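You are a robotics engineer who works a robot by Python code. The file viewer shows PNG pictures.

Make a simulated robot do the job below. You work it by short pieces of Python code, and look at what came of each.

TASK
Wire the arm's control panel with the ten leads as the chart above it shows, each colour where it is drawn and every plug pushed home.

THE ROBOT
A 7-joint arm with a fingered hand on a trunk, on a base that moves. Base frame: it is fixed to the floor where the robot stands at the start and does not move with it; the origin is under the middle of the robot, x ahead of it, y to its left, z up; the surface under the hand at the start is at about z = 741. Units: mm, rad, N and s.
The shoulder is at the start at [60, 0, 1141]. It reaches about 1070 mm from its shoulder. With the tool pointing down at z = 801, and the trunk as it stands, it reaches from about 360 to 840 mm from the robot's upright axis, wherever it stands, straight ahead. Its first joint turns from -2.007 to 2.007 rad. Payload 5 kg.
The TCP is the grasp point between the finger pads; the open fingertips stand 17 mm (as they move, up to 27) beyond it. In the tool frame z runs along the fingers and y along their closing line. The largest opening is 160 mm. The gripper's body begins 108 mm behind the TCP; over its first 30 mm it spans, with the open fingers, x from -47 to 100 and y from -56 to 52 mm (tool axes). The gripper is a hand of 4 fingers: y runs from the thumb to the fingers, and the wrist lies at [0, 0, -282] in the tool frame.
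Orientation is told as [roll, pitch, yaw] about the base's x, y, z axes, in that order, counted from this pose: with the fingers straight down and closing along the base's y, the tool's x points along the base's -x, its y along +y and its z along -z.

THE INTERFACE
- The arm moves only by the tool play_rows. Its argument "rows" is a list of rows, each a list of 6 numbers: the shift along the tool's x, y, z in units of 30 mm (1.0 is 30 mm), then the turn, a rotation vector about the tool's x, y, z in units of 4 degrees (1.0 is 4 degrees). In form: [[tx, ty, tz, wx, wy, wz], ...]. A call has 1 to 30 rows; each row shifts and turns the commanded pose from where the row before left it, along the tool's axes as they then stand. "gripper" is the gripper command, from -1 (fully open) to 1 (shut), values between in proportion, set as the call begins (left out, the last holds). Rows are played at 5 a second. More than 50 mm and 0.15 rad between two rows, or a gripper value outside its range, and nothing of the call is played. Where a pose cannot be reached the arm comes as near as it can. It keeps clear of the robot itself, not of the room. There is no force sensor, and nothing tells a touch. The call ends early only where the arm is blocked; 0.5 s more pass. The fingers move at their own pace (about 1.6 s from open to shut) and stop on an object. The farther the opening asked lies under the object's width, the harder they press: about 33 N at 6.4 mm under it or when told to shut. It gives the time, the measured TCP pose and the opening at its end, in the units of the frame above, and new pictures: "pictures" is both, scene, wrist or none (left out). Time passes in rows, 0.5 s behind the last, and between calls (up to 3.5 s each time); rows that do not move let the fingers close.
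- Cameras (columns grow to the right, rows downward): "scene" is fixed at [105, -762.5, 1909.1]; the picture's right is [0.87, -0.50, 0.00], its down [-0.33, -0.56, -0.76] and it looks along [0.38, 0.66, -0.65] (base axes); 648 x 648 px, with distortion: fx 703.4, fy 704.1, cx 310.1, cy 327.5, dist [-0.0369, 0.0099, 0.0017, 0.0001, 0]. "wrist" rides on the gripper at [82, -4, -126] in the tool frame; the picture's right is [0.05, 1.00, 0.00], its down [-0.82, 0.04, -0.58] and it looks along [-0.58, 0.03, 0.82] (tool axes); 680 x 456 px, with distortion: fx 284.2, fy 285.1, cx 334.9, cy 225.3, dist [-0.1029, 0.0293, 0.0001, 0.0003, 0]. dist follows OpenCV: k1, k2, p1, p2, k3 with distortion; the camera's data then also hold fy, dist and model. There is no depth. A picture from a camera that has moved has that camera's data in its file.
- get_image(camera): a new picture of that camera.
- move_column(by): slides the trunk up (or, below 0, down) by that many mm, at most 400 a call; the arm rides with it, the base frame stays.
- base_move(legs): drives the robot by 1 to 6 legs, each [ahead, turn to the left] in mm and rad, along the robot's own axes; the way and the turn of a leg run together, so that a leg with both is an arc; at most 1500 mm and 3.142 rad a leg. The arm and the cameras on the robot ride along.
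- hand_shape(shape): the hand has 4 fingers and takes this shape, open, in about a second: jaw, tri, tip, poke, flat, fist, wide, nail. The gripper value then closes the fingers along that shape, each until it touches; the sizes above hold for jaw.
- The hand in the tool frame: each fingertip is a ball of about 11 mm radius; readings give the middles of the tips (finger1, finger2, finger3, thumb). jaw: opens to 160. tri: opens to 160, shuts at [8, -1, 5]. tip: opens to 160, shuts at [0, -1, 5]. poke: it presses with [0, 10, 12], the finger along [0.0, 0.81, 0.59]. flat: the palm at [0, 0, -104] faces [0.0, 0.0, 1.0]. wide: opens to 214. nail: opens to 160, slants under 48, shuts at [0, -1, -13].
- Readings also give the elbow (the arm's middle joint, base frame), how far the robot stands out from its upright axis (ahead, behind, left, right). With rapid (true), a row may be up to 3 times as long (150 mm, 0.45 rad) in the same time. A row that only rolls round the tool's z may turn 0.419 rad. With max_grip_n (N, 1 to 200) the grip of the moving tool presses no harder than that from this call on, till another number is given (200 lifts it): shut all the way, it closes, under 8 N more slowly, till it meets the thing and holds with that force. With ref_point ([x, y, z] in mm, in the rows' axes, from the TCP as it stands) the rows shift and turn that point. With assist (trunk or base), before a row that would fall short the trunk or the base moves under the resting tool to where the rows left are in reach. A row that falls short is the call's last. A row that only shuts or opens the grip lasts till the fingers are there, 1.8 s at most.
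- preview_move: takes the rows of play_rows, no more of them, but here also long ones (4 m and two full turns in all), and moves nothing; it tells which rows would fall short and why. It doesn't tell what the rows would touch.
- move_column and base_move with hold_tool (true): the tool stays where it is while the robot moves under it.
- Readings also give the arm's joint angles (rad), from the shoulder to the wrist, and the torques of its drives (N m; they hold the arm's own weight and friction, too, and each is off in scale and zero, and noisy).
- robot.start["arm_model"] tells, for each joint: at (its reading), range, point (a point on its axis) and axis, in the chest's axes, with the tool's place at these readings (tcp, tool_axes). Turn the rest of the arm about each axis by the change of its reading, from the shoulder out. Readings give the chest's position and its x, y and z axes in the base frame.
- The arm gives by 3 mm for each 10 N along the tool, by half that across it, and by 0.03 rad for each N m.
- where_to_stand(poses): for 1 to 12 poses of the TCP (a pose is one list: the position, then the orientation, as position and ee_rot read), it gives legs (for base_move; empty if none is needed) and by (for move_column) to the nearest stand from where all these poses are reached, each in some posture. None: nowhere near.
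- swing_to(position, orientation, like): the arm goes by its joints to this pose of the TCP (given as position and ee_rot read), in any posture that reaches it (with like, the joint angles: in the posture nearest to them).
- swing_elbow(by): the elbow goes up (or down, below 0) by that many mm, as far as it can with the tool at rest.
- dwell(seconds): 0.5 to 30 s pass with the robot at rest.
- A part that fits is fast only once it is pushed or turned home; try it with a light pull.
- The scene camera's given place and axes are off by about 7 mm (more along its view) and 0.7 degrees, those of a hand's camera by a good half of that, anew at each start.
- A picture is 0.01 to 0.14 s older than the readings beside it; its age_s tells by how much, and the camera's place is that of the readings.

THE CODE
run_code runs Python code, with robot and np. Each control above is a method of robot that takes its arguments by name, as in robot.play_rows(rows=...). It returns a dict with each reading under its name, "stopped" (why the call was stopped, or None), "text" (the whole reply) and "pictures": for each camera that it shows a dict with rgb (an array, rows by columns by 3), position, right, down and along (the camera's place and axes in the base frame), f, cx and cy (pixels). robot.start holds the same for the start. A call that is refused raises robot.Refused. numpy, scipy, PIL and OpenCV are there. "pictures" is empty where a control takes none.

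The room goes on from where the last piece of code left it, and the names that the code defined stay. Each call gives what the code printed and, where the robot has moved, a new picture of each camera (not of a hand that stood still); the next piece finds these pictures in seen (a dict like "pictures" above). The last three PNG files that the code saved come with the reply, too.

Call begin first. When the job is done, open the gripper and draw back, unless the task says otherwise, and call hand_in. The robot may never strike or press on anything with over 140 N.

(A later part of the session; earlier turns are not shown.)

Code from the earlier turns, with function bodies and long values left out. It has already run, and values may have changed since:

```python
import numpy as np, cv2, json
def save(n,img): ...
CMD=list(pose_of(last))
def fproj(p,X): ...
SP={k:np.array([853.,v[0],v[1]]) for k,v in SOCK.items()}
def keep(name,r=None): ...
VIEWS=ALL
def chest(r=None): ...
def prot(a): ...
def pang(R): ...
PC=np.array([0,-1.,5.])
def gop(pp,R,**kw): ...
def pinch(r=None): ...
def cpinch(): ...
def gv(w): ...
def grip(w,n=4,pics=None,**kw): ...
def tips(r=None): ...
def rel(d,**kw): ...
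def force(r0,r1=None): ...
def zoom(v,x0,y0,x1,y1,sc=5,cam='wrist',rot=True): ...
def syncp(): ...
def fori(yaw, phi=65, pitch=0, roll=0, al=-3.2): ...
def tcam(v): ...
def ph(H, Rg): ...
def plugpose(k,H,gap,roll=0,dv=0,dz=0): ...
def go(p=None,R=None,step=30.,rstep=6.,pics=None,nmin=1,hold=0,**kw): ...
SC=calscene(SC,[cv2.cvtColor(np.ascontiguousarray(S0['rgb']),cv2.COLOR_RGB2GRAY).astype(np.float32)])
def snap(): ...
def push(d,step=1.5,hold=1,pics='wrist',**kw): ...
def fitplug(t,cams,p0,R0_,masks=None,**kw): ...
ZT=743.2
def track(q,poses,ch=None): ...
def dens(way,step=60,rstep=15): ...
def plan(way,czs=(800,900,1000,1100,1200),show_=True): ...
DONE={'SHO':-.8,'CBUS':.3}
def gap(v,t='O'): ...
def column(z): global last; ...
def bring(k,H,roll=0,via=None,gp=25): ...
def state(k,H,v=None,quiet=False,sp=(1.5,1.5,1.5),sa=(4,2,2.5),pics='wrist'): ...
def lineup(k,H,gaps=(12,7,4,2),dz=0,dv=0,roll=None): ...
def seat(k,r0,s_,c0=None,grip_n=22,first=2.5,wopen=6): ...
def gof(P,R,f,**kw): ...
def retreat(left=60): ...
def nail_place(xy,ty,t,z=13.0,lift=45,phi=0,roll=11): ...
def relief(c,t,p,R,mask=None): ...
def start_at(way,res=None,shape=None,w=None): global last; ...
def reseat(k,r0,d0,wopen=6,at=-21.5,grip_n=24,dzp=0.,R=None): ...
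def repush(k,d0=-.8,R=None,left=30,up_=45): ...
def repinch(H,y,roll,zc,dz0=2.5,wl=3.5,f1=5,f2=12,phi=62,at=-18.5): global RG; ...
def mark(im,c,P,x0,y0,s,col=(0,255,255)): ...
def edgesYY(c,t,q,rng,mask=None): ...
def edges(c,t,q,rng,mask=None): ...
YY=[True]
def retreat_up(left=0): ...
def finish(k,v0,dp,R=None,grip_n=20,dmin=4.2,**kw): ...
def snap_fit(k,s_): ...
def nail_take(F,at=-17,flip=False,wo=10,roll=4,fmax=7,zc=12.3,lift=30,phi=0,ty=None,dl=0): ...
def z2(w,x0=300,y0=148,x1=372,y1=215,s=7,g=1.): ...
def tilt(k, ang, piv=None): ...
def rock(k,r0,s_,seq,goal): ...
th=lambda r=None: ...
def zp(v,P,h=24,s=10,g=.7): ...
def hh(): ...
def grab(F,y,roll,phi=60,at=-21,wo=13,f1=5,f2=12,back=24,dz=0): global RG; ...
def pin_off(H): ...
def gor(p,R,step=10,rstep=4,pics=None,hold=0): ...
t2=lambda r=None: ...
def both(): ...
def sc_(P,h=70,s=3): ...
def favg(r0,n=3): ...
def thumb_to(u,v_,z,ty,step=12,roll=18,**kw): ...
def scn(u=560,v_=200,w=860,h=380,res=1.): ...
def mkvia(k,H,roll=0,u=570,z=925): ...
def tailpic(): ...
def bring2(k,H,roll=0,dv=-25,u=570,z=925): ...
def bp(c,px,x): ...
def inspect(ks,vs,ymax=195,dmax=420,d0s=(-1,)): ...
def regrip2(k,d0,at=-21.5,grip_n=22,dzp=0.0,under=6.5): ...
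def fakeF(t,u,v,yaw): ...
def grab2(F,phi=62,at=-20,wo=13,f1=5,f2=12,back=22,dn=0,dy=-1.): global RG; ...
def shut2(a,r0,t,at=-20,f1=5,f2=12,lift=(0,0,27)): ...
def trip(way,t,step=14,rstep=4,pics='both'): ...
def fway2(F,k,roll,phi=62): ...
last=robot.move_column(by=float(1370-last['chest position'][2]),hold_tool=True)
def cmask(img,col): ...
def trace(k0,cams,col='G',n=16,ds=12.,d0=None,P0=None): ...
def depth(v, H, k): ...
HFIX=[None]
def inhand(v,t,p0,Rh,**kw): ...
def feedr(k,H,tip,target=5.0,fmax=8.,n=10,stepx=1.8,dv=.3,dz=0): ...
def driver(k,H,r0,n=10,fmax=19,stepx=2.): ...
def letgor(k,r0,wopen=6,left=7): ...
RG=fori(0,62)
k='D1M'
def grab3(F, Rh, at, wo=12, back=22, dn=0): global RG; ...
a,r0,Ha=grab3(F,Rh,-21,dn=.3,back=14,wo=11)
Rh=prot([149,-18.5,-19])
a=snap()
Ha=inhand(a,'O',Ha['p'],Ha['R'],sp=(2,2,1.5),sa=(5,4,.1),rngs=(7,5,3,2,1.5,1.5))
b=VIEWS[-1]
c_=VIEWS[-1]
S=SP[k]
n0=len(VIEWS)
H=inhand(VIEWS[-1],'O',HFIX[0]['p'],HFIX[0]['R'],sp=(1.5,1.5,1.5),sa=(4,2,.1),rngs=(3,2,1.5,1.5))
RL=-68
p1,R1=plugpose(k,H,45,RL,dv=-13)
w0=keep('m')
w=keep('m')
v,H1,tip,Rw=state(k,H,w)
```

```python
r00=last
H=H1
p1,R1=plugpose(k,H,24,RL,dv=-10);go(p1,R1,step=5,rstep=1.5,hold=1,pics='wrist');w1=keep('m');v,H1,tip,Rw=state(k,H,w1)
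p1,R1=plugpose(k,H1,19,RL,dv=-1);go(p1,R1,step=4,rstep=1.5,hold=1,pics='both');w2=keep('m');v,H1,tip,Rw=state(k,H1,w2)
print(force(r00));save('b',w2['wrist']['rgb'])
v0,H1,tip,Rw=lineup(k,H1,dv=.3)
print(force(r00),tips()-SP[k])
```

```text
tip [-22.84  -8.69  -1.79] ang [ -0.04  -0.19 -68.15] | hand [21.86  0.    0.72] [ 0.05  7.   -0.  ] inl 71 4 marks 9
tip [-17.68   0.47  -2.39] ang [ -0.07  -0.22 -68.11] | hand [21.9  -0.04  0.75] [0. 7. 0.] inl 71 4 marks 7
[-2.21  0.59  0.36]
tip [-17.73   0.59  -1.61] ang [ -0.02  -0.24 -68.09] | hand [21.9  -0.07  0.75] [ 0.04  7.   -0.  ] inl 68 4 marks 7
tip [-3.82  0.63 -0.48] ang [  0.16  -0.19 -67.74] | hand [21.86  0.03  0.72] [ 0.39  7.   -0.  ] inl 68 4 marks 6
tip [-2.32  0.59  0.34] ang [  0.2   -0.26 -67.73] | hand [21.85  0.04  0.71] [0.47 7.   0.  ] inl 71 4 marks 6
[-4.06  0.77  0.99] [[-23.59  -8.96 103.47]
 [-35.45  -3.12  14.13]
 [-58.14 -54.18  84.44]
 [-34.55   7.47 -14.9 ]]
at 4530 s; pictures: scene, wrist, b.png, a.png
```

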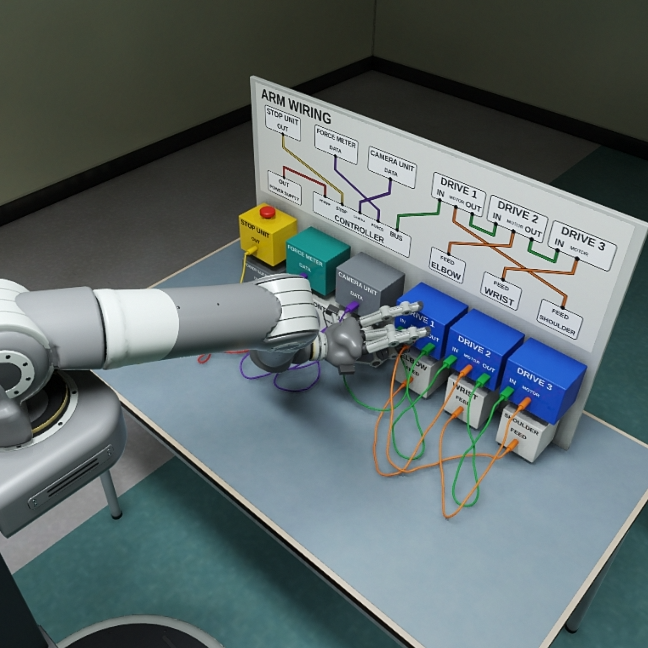

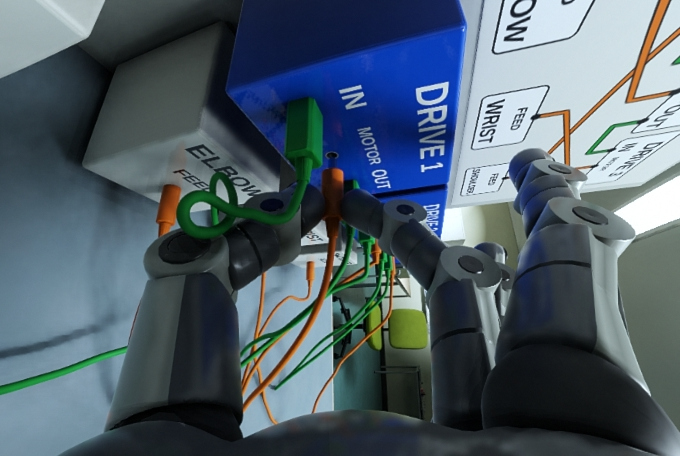

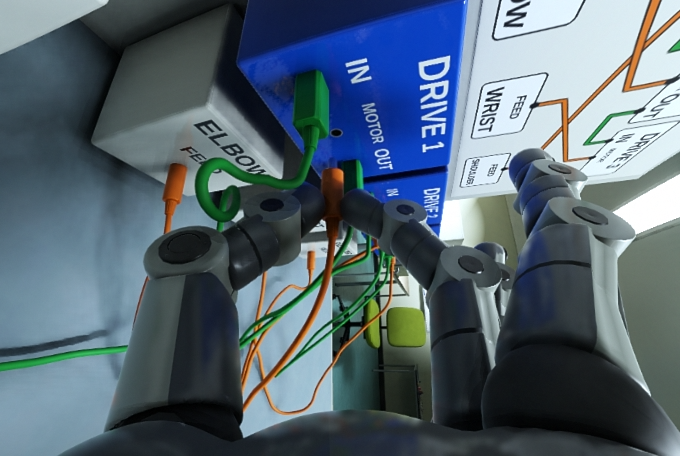

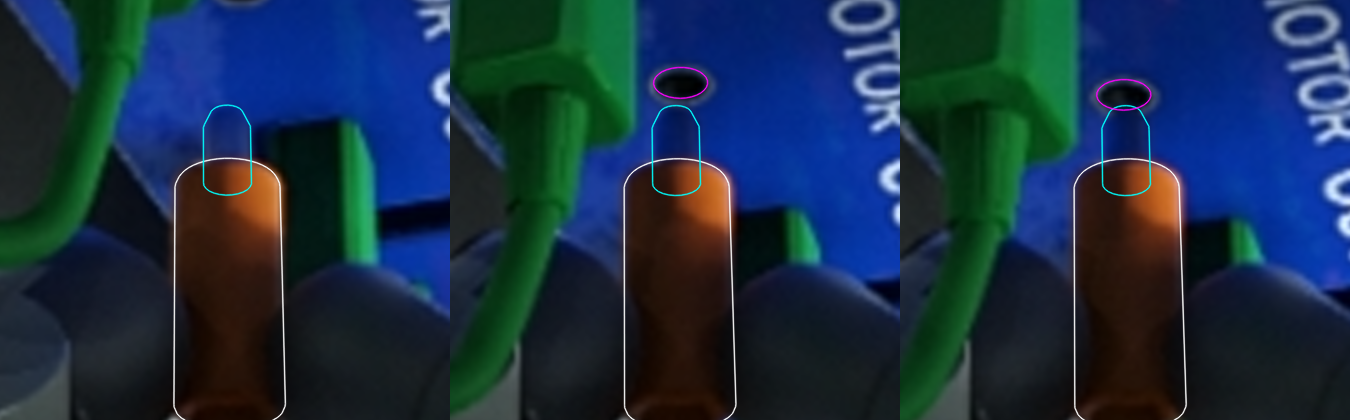

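```python
dp,f0=feedr(k,H1,tip)
```

```text
F(3), depth, tip(3), yaw, pitch, open, inl, marks
[[-0.2 -0.   0.3 -0.3 -0.3  0.   0.2  0.2 -0.1  8.7 69.   6. ]
 [ 0.1  0.2 -0.7  1.1  1.   0.2  0.1  0.2 -0.2  9.1 66.   6. ]
 [-1.8 -0.  -0.2  1.7  1.8 -0.2  0.2  0.   0.1  8.7 60.   5. ]
 [-5.7 -0.3  1.7  2.6  2.8 -0.5  0.1  0.2 -0.3  8.7 58.   5. ]
 [-6.8  0.1  1.7  3.9  3.9 -0.2  0.2 -0.1  0.2  8.2 46.   5. ]
 [-7.3 -0.   1.1  4.5  4.9 -0.8  0.1 -0.1  0.2  8.2 43.   5. ]
 [-8.9  0.1  0.8  5.3  5.4 -0.3  0.3 -0.  -0.1  8.2 41.   5. ]]
at 4535 s; pictures: scene, wrist, b.png
```

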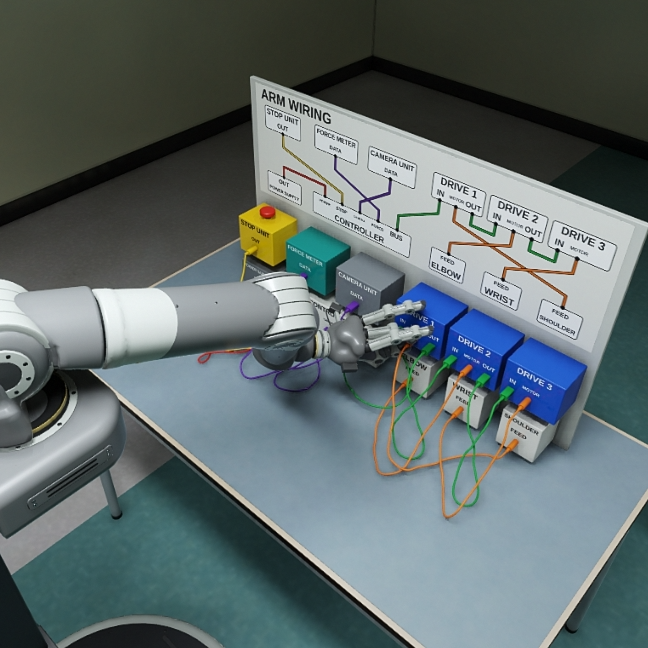

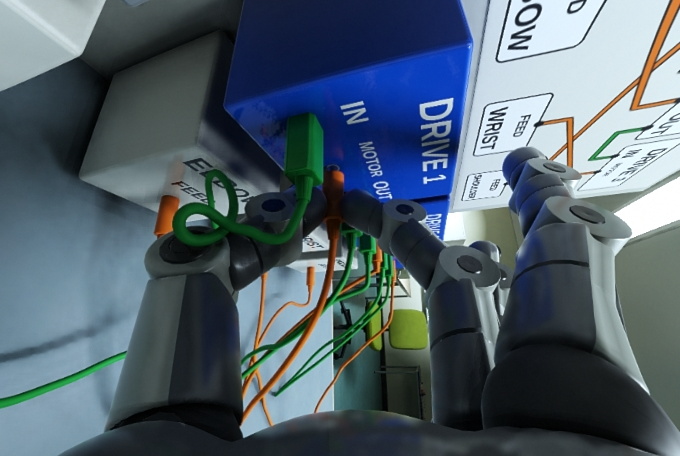

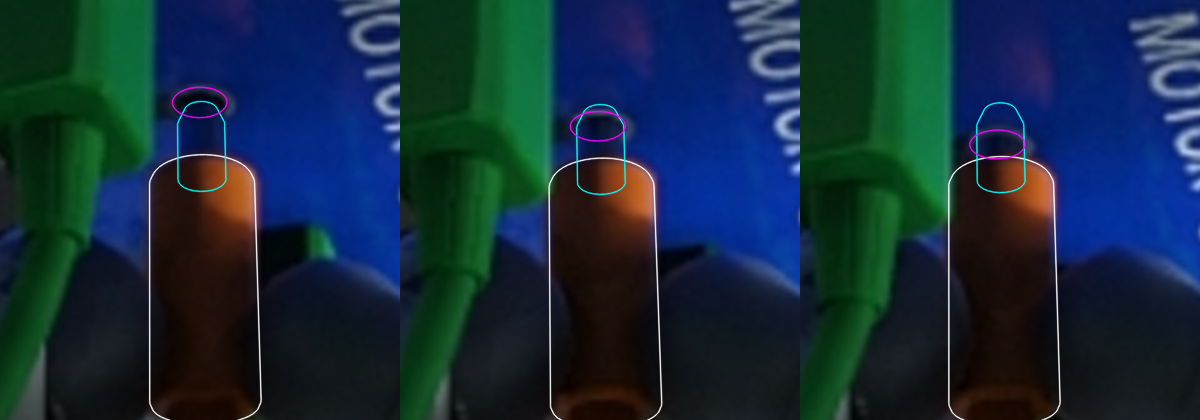

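```python
r0=v0['r']
push(0,hold=2,pics=None,gripper=1.,max_grip_n=20)
v,H2,s_=driver(k,VIEWS[-1]['H'],r0,n=12,fmax=20)
```

```text
F(3), seat, tip yz, yaw, pitch, pinch(3), inl, marks
[[-10.3   0.2   0.3  -4.   -0.6  -0.    0.   -0.4 -24.    2.3   0.5  34.    5. ]
 [ -9.7   0.5   2.2  -0.9  -0.9   0.3  -0.3   0.6 -20.9   2.1   0.1  33.    4. ]
 [-10.8   0.9   1.2  -0.1  -0.3   0.1   0.1  -0.3 -20.2   2.5   0.5  32.    4. ]
 [-14.2   0.7   1.9  -0.1  -0.5   0.    0.   -0.4 -19.8   2.6   0.4  33.    4. ]
 [-18.6   0.1   2.5  -0.   -0.7   0.3  -0.2  -0.1 -19.4   2.7   0.4  31.    4. ]
 [-20.   -0.7   1.7  -0.   -0.9   0.1  -0.2  -0.4 -19.    2.7   0.2  31.    4. ]
 [-24.2  -0.7   3.7  -0.1  -1.1  -0.   -0.2  -0.4 -18.    3.   -0.   34.    4. ]]
at 4540 s; pictures: scene, wrist, b.png
```

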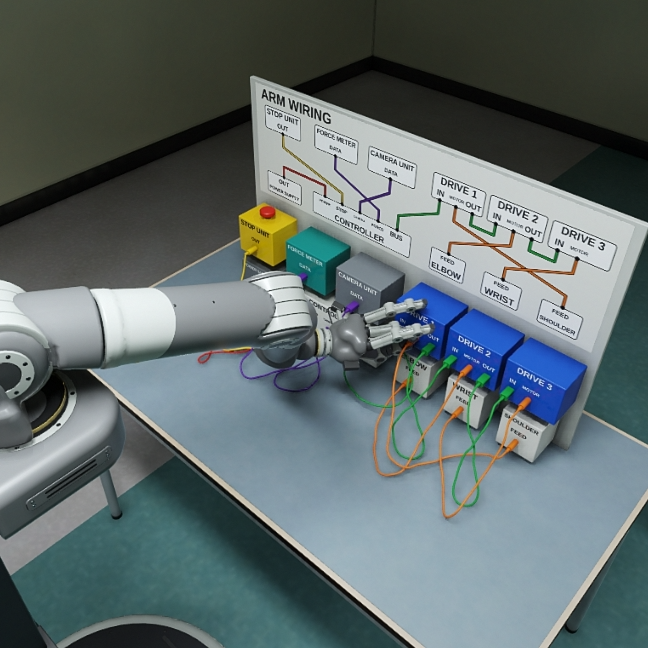

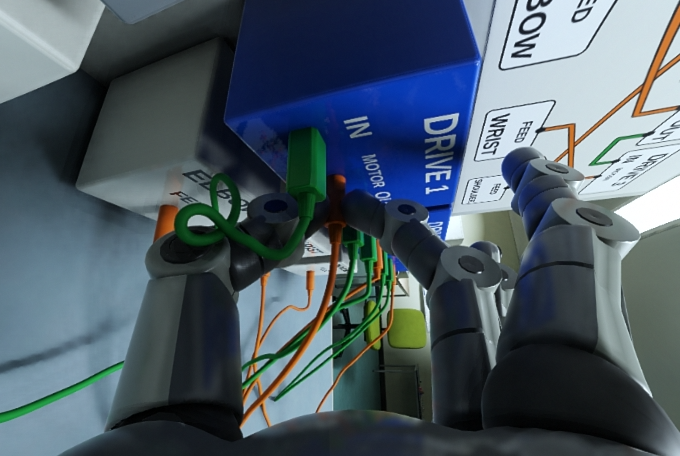

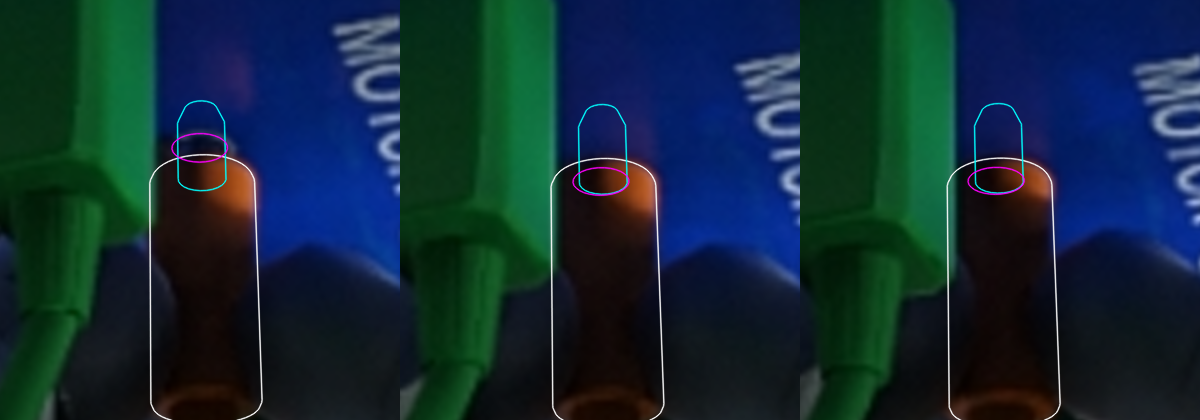

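```python
HFIX[0]=None
ws=letgor(k,r0,left=4)
```

```text
eased [-3.11  2.66  0.54]
[ 1.69 -0.77  0.12] [ 3.08 -0.56 -0.3 ]
at 4546 s; pictures: scene, wrist, a.png
```

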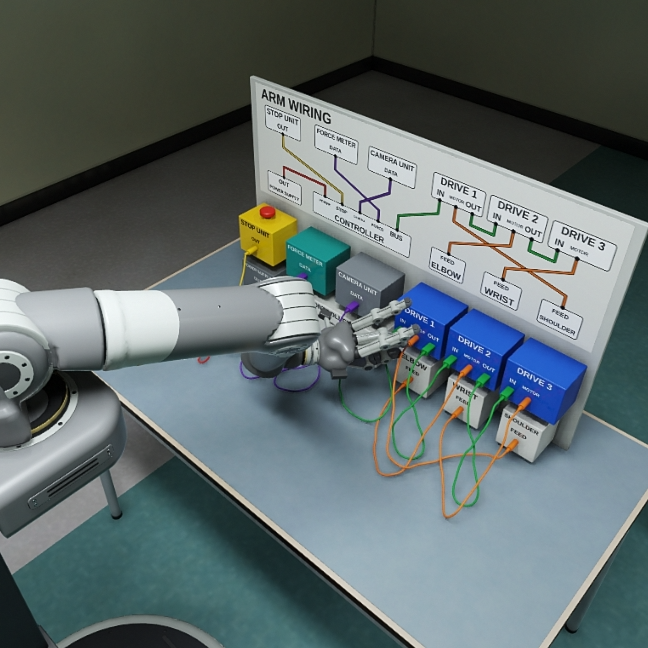

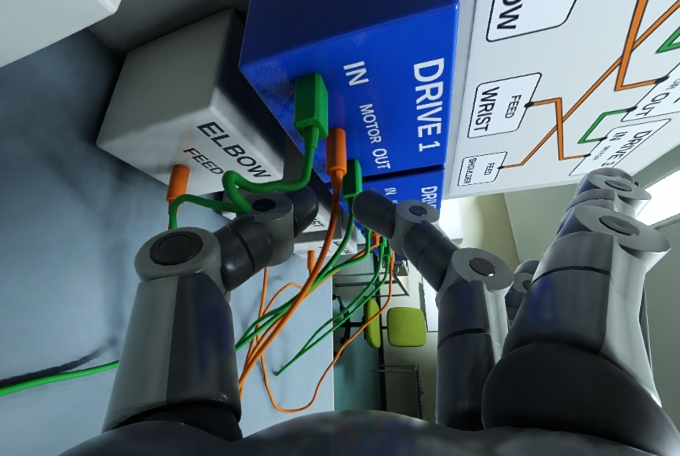

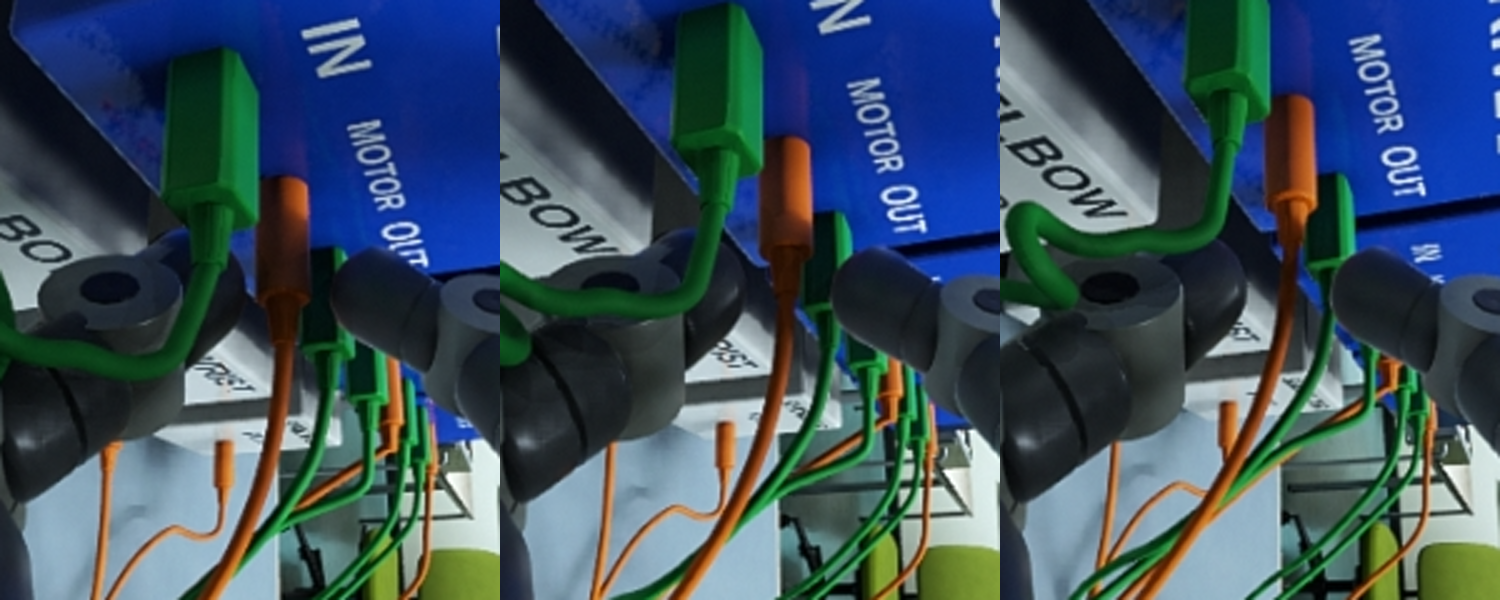

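```python
DONE['D1M']=-.1;r1=last
rel([-25,6,4],step=7,pics='wrist',hold=1);va=keep('i');print(force(r1))
rel([-35,8,12],step=9,pics='both',hold=1);vb=keep('i');print(force(r1))
save('a',va['wrist']['rgb'])
```

```text
[ 1.26 -1.   -0.08]
[ 4.62 -2.12 -1.36]
at 4549 s; pictures: scene, wrist, a.png
```

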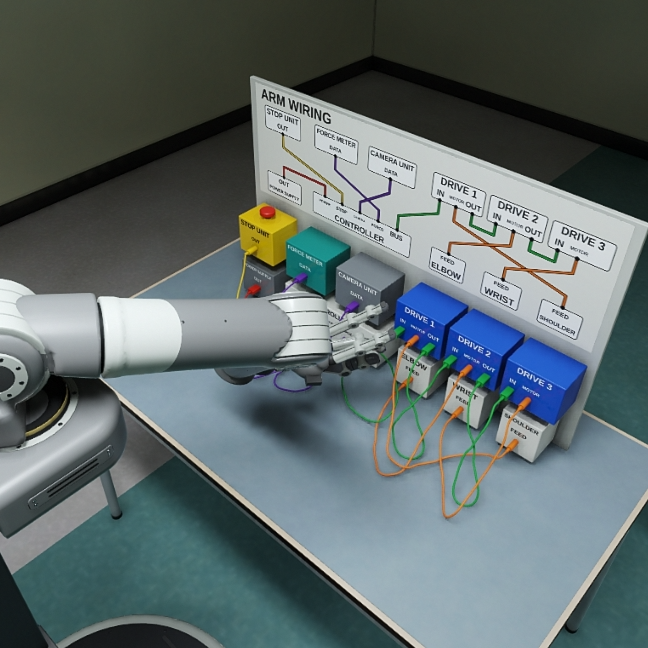

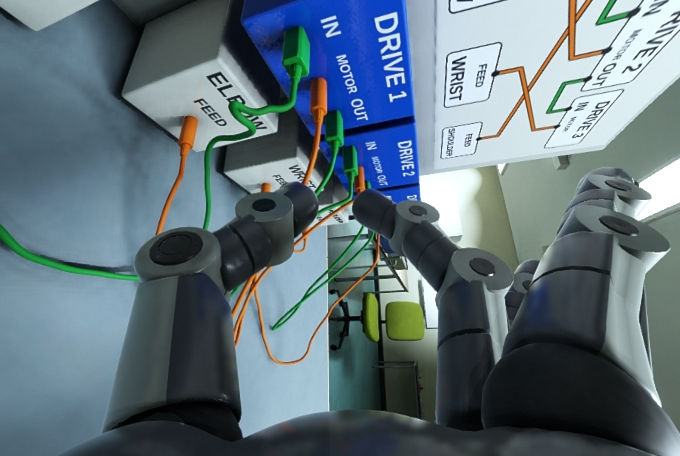

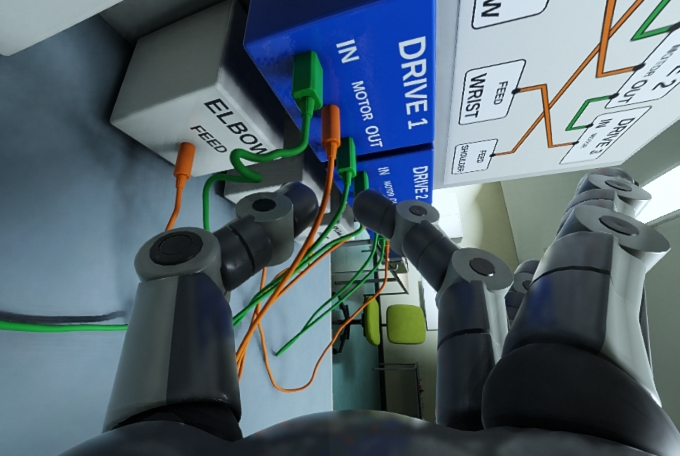

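```python
gop(S+[-175,10,55],fori(0,58,0,-45),step=12);gop(S+[-150,10,65],fori(0,50,0,-10),step=14)
FV=[va,vb]
for vv in (-110,-200,-290,-380,-440):
    gop([874-115,vv,912.4+55],fori(0,48),step=18,hold=2);FV.append(snap())
gop([874-150,-470,912.4+50],fori(0,52,0,25),step=14,hold=2);FV.append(snap())
out,ims=inspect(['D1IN','D1M','D1OUT','D2IN','D2M','D2OUT','D3IN','D3M','ELB','WRI','SHO','CBUS'],FV)
save('a',np.vstack([np.hstack([FV[2]['wrist']['rgb'],FV[3]['wrist']['rgb']]),np.hstack([FV[5]['wrist']['rgb'],FV[7]['wrist']['rgb']])]))
```

```text
D1IN seat [-0.15 -0.22  0.49] ang [-0.05 -0.22 -1.89] views 5 inl 461 / 570 sd 0.05
D1M seat [-0.19 -0.01  0.21] ang [ 1.35 -0.55 -0.97] views 6 inl 543 / 561 sd 0.05
D1OUT seat [-0.16 -0.15  0.41] ang [ 0.08 -0.47 -0.05] views 7 inl 607 / 680 sd 0.04
D2IN seat [-0.09 -0.03  0.33] ang [ 0.2  -0.91  0.9 ] views 7 inl 561 / 634 sd 0.05
D2M seat [-0.35  0.02  0.61] ang [ 0.32 -0.52  4.38] views 7 inl 541 / 557 sd 0.06
D2OUT seat [-0.27 -0.15  0.44] ang [ 0.2  -0.17 -0.15] views 5 inl 406 / 471 sd 0.06
D3IN seat [-0.13  0.1   0.42] ang [ 0.27 -0.78  1.47] views 5 inl 430 / 468 sd 0.07
D3M seat [-0.37 -0.11  0.61] ang [-0.2  -0.06  0.81] views 4 inl 325 / 335 sd 0.09
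ELB seat [-0.54  0.11  0.06] ang [-0.67 -1.65 -0.16] views 5 inl 309 / 334 sd 0.09
WRI seat [-0.5  -0.01  0.23] ang [-0.37  0.28  0.12] views 5 inl 268 / 284 sd 0.11
SHO seat [-0.79  0.12  0.26] ang [-0.31  0.59 -0.19] views 4 inl 223 / 228 sd 0.14
CBUS seat [-0.1   0.38 -0.36] ang [0.1  1.15 1.04] views 2 inl 134 / 137 sd 0.19
at 4563 s; pictures: scene, wrist, a.png
```

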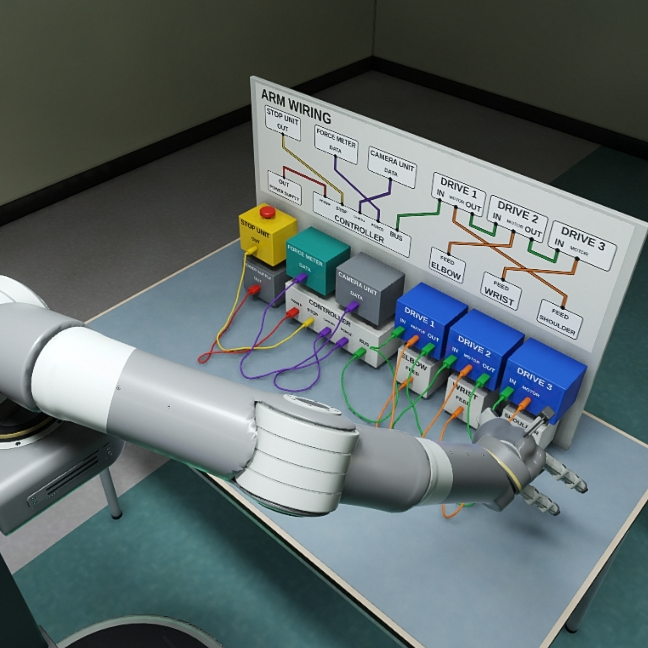

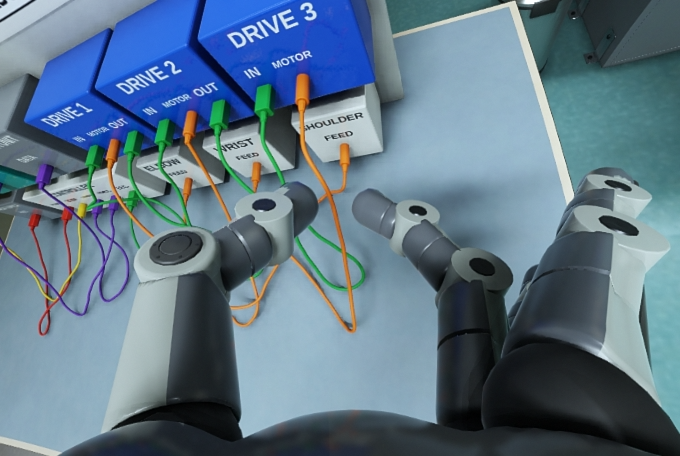

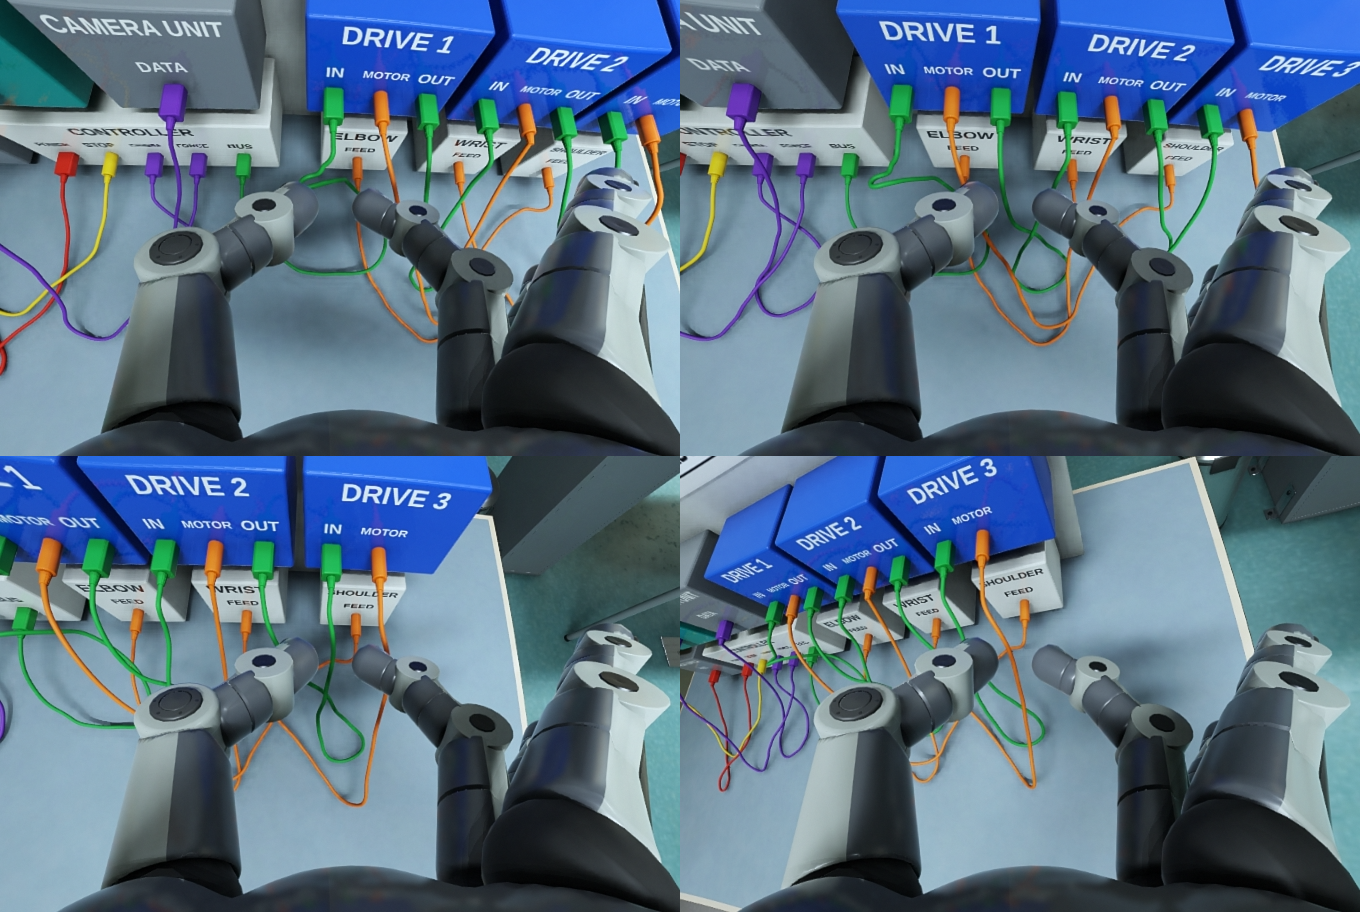

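```python
print(DONE);print(last['joint angles'],last.get('elbow'),len(VIEWS))
import itertools
for kk in ['ELB','WRI','SHO']:
    rows=[]
    for i,w in enumerate(VIEWS):
        if 'cam' not in w or w.get('ln',0)<4: continue
        c=w['cam'];D=SP[kk]-c['position'];r=np.linalg.norm(D)
        if r>330 or D@c['along']/r<.6: continue
        q=fproj(c,SP[kk]+np.array([[0,0,0],[-28,0,0]]))
        if (q<12).any() or (q[:,0]>500).any() or (q[:,1]>190).any(): continue
        rows.append((i,r,D/r))
    print(kk,len(rows))
    step=max(1,len(rows)//22)
    for i,r,D in rows[::step]:
        w=VIEWS[i]
        try: F=fitplug('O',[w['cam']],SP[kk]+[-.5,0,0],np.eye(3),sp=(4,.05,.05),sa=(2,2,.1),rngs=(4,3,2,1.5))
        except Exception as e: continue
        if F['inl']>45 and F['inl']>.85*F['n']: print('  view',i,'t',round(w['r'].get('time',0)),'r %.0f'%r,np.round(D,2),'seat %.2f'%(F['p']-SP[kk])[0],F['inl'])
```

```text
{'SHO': 0.04, 'WRI': 0.24, 'ELB': 0.14, 'CFORCE': 0.38, 'CCAM': 0.1, 'CSTOP': 0.41, 'CPOW': 0.41, 'PS': 0.53, 'STOP': 0.18, 'CU': 0.66, 'FM': 0.59, 'CBUS': 0.27, 'D1IN': 0.54, 'D1OUT': 0.45, 'D2IN': 0.32, 'D2OUT': 0.13, 'D3IN': 0.38, 'D2M': -0.1, 'D3M': 0.3, 'D1M': -0.1}
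[1.323, 1.504, 0.827, 1.333, 0.318, 0.365, 0.049] [317.9, -379.6, 1372.8] 1256
ELB 20
  view 966 t 0 r 319 [ 0.71 -0.48 -0.52] seat -0.10 73
  view 1223 t 0 r 245 [ 0.55 -0.52 -0.65] seat -0.17 100
  view 1224 t 0 r 238 [ 0.48 -0.54 -0.69] seat -0.21 102
  view 1248 t 0 r 264 [ 0.52 -0.56 -0.64] seat -0.33 89
  view 1249 t 0 r 295 [ 0.59 -0.52 -0.61] seat -0.26 81
WRI 15
  view 255 t 0 r 189 [ 0.74 -0.06 -0.67] seat -6.31 113
  view 256 t 0 r 189 [ 0.74 -0.06 -0.67] seat -6.34 113
  view 275 t 0 r 190 [ 0.71 -0.09 -0.7 ] seat 0.37 107
  view 276 t 0 r 220 [ 0.57  0.56 -0.6 ] seat -0.13 122
  view 1093 t 0 r 295 [ 0.71 -0.42 -0.57] seat -0.23 80
  view 1115 t 0 r 250 [ 0.63 -0.44 -0.63] seat -0.31 96
  view 1140 t 0 r 266 [ 0.6  -0.51 -0.62] seat -0.40 89
  view 1141 t 0 r 307 [ 0.68 -0.44 -0.59] seat -0.36 57
SHO 7
  view 139 t 0 r 245 [ 0.61  0.36 -0.7 ] seat -0.82 94
  view 140 t 0 r 229 [ 0.66 -0.06 -0.75] seat -0.90 91
  view 141 t 0 r 259 [ 0.58 -0.47 -0.66] seat -1.03 88
  view 276 t 0 r 184 [ 0.69 -0.07 -0.72] seat -0.15 112
at 4563 s; pictures: none, as the robot has not moved
```

```python
gop([640,-400,1030],fori(0,45,0,5),step=18)
views=[([759,0,972],fori(0,48)),([759,90,972],fori(0,48)),([759,190,972],fori(5,48)),([755,270,972],fori(12,48)),([755,335,975],fori(18,48))]
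way=[(np.array([640,-60,1030.])-fori(0,45)@PC,fori(0,45))]+[(np.array(p,float)-R@PC,R) for p,R in views]
res=plan(way,(1300,1370));print(last['joint angles'])
```

```text
plan cz 1370 margin 0.26 q6min 0.48 [-0.12  0.76  0.    2.31  0.42 -0.84  1.71] [-0.67  1.16 -0.    1.47  0.98 -0.48  1.12]
plan cz 1300 margin 0.20 q6min 0.43 [-0.12  0.56  0.    2.37  0.42 -0.66  1.61] [-0.67  1.01 -0.    1.55  1.11 -0.43  0.96]
[1.443, 1.162, 0.869, 1.96, 0.426, -0.222, 0.143]
at 4565 s; pictures: scene, wrist
```

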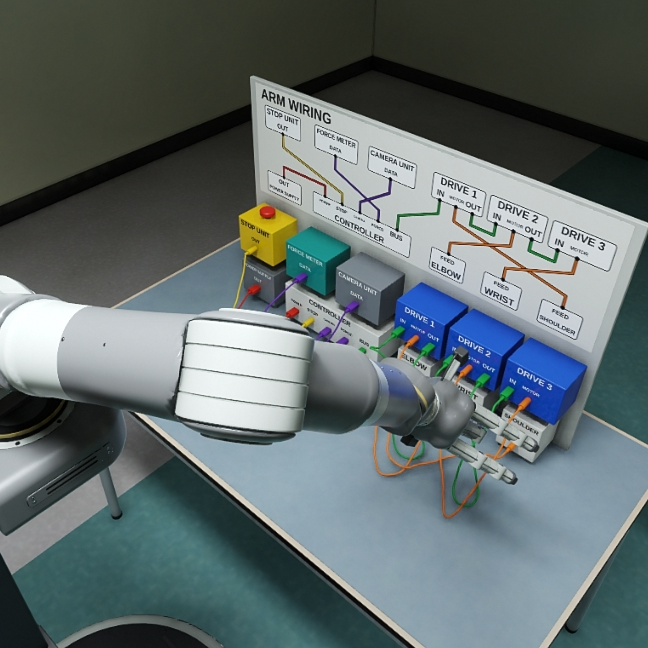

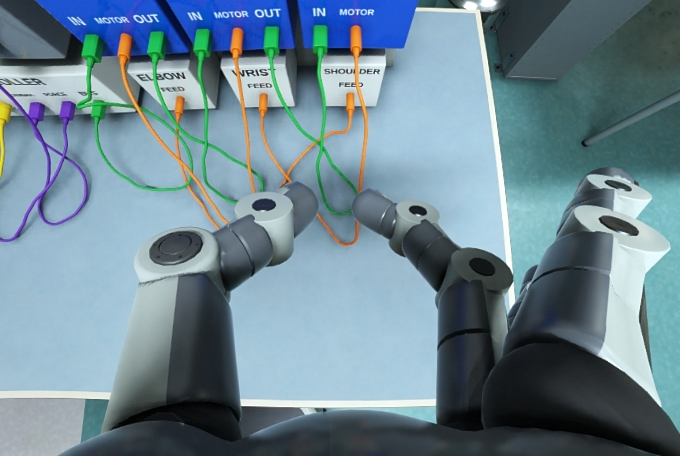

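```python
go(*way[0],step=20);print(last['joint angles'])
LV=[]
for p,R in way[1:]:
    go(p,R,step=16,hold=2);LV.append(snap())
print(last['joint angles'])
out2,ims=inspect(['PS','CPOW','CSTOP','CCAM','CFORCE','CBUS','FM','CU'],LV)
YY[0]=True
try: out3,ims3=inspect(['STOP'],LV)
finally: YY[0]=False
save('a',np.vstack([np.hstack([LV[0]['wrist']['rgb'],LV[1]['wrist']['rgb']]),np.hstack([LV[3]['wrist']['rgb'],LV[4]['wrist']['rgb']])]))
if ims3: save('b',np.hstack(ims3))
```

```text
[0.913, 1.332, 1.058, 2.314, 0.88, -1.332, 0.648]
[0.023, 1.522, 1.091, 1.511, 1.007, -1.175, 0.421]
PS seat [-0.51  0.    0.02] ang [ 0.79 -1.39 -0.24] views 3 inl 185 / 203 sd 0.15
CPOW seat [-0.29  0.03 -0.09] ang [ 0.65 -1.1  -0.35] views 4 inl 280 / 299 sd 0.10
CSTOP seat [-0.59  0.24 -0.05] ang [-0.03 -0.42 -0.35] views 3 inl 183 / 188 sd 0.15
CCAM seat [-0.77 -0.03  0.13] ang [ 2.46 -2.22 -0.23] views 3 inl 177 / 201 sd 0.14
CFORCE seat [-0.44 -0.42 -0.15] ang [-0.59 -1.79 -3.88] views 3 inl 160 / 198 sd 0.16
CBUS seat [-0.58 -0.3   0.02] ang [-0.72 -2.54 -1.67] views 2 inl 111 / 129 sd 0.22
FM seat [-0.08 -0.13  0.06] ang [ 0.21  0.   -0.94] views 5 inl 470 / 486 sd 0.05
CU seat [-0.05 -0.22 -0.2 ] ang [-0.18  0.54 -0.8 ] views 3 inl 243 / 280 sd 0.09
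STOP seat [-0.65  0.34  0.45] ang [ 1.47  0.96 -0.46] views 3 inl 200 / 211 sd 0.12
at 4580 s; pictures: scene, wrist, a.png, b.png
```

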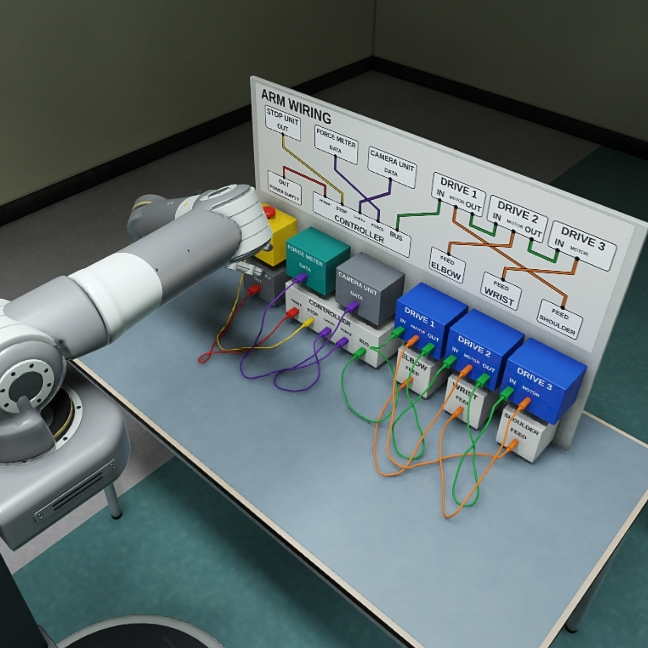

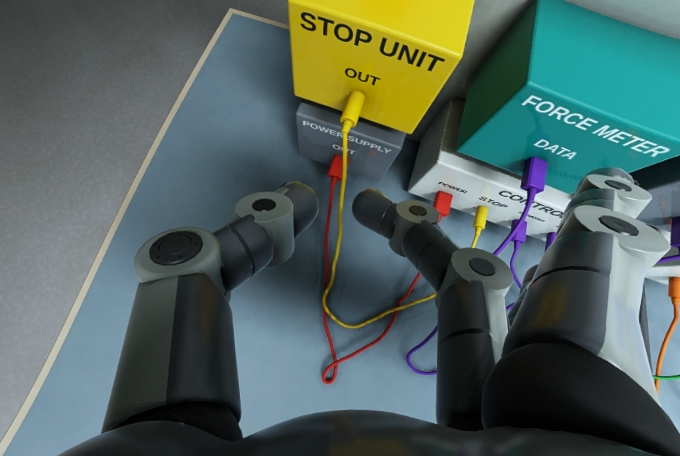

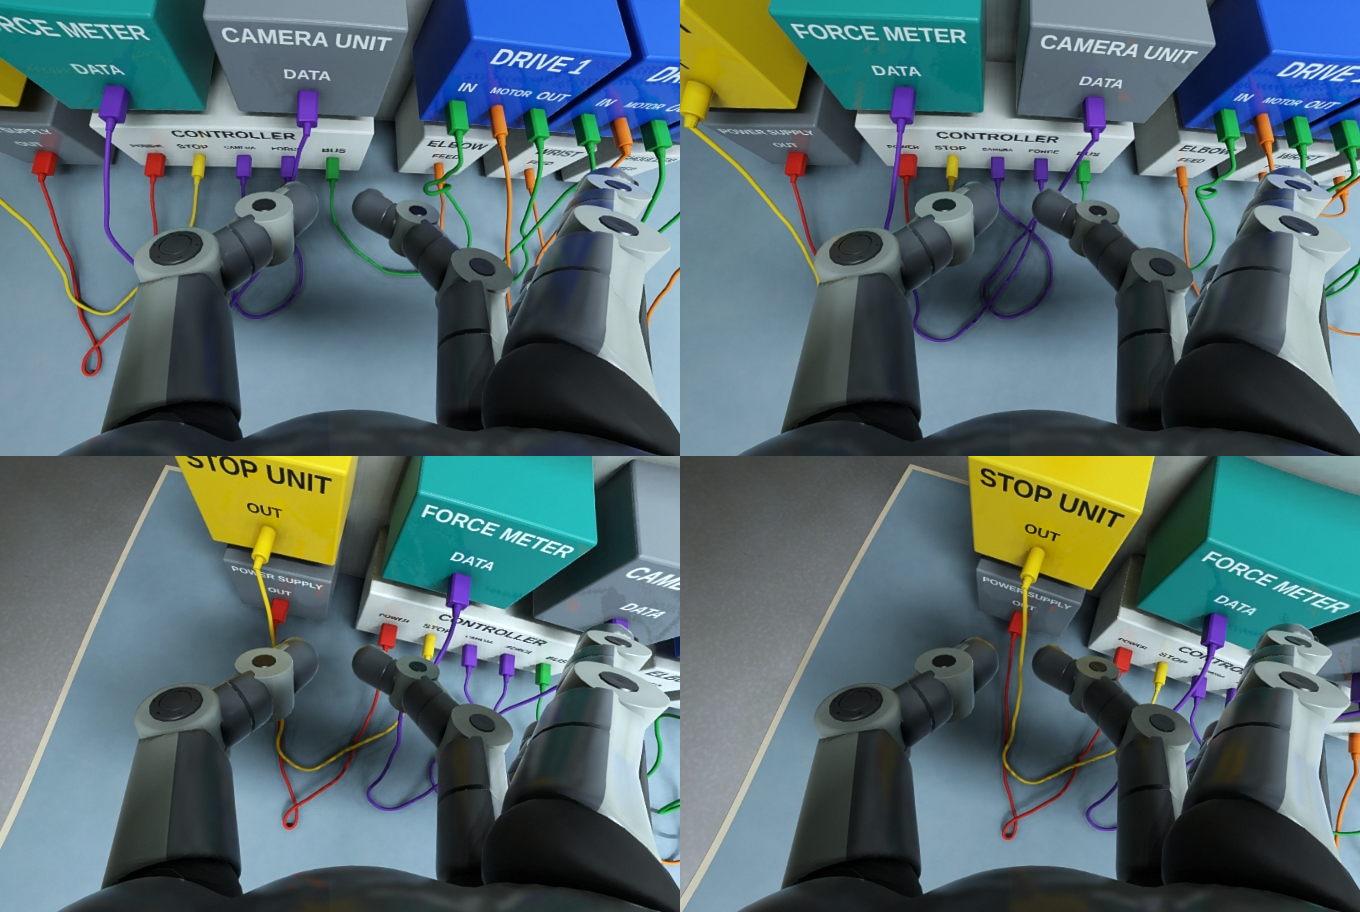

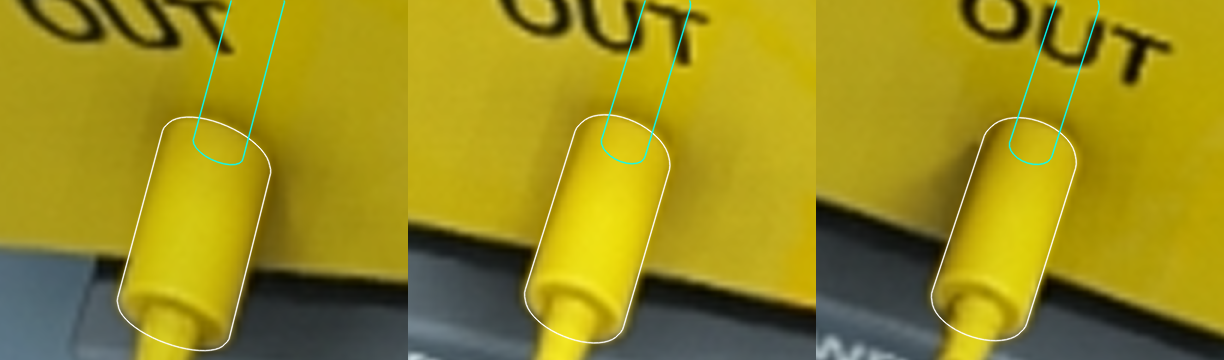

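```python
gop([690,300,1020],fori(12,48),step=16)
gop([620,90,1000],fori(0,42),step=20,hold=3,gripper=-1.,max_grip_n=200);o1=snap()
gop([600,-250,1000],fori(0,42),step=20,hold=2);o2=snap()
gop([520,-60,1080],fori(0,42),step=20,hold=2);go(pics='both');o3=keep('o')
print(last['joint angles'],last['opening'])
save('a',np.vstack([zoom(o1,120,0,560,230,3,rot=False),zoom(o2,140,0,580,230,3,rot=False)]))
sc=dict(SC,rgb=o3['scene']['rgb'])
save('b',cv2.resize(o3['scene']['rgb'][70:530,190:648],None,fx=2.6,fy=2.6,interpolation=cv2.INTER_CUBIC))
```

```text
Traceback (most recent call last):
  File "code380", line 4, in <module>
    gop([520,-60,1080],fori(0,42),step=20,hold=2);go(pics='both');o3=keep('o')
    ~~~^^^^^^^^^^^^^^^^^^^^^^^^^^^^^^^^^^^^^^^^^^
  File "code19", line 4, in gop
    def gop(pp,R,**kw): return go(np.array(pp,float)-R@PC,R,**kw)
                               ~~^^^^^^^^^^^^^^^^^^^^^^^^^^^^^^^^
  File "code40", line 9, in go
    sync();raise RuntimeError('move fell short %s %s %s | %s'%(e[0],e[1],r['joint angles'],r['text'][:200]))
           ^^^^^^^^^^^^^^^^^^^^^^^^^^^^^^^^^^^^^^^^^^^^^^^^^^^^^^^^^^^^^^^^^^^^^^^^^^^^^^^^^^^^^^^^^^^^^^^^^
RuntimeError: move fell short [ 29.71 -69.26 -26.35] [0.04 0.17 0.03] [1.119, 1.042, 0.993, 2.56, 0.764, -1.114, 0.714] | clock: 4591.0
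position: [560.7, 31.5, 1057.4]
ee_rot: [0.055, 0.73, -2.852]
opening: 159.4
shape: tip
fingertips: [[30.1, 124.6, -15.0], [0.0, 90.8, 5.4], [-30.4, 124.9, -15.1], [-0.4, -92.7, 3.7]]
jo
at 4591 s; pictures: scene, wrist
```

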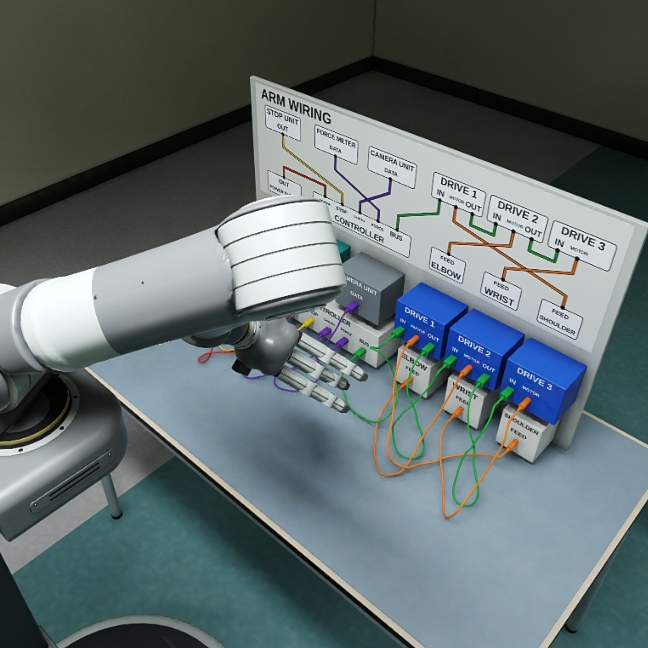

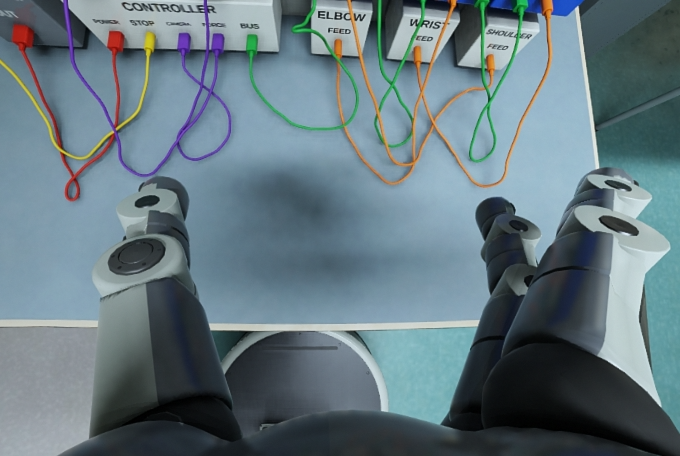

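```python
gop([570,60,1040],fori(10,40),step=18);gop([500,330,1020],fori(45,35),step=18,hold=2);go(pics='both');o3=keep('o')
print(last['joint angles'],last['opening'],last['stopped'])
save('a',np.vstack([zoom(o1,120,0,560,230,3,rot=False),zoom(o2,140,0,580,230,3,rot=False)]))
save('b',cv2.resize(o3['scene']['rgb'][70:530,190:648],None,fx=2.6,fy=2.6,interpolation=cv2.INTER_CUBIC))
```

```text
[0.129, 1.297, 1.087, 2.136, 1.129, -1.114, 0.316] 159.4 None
at 4598 s; pictures: scene, wrist, a.png, b.png
```

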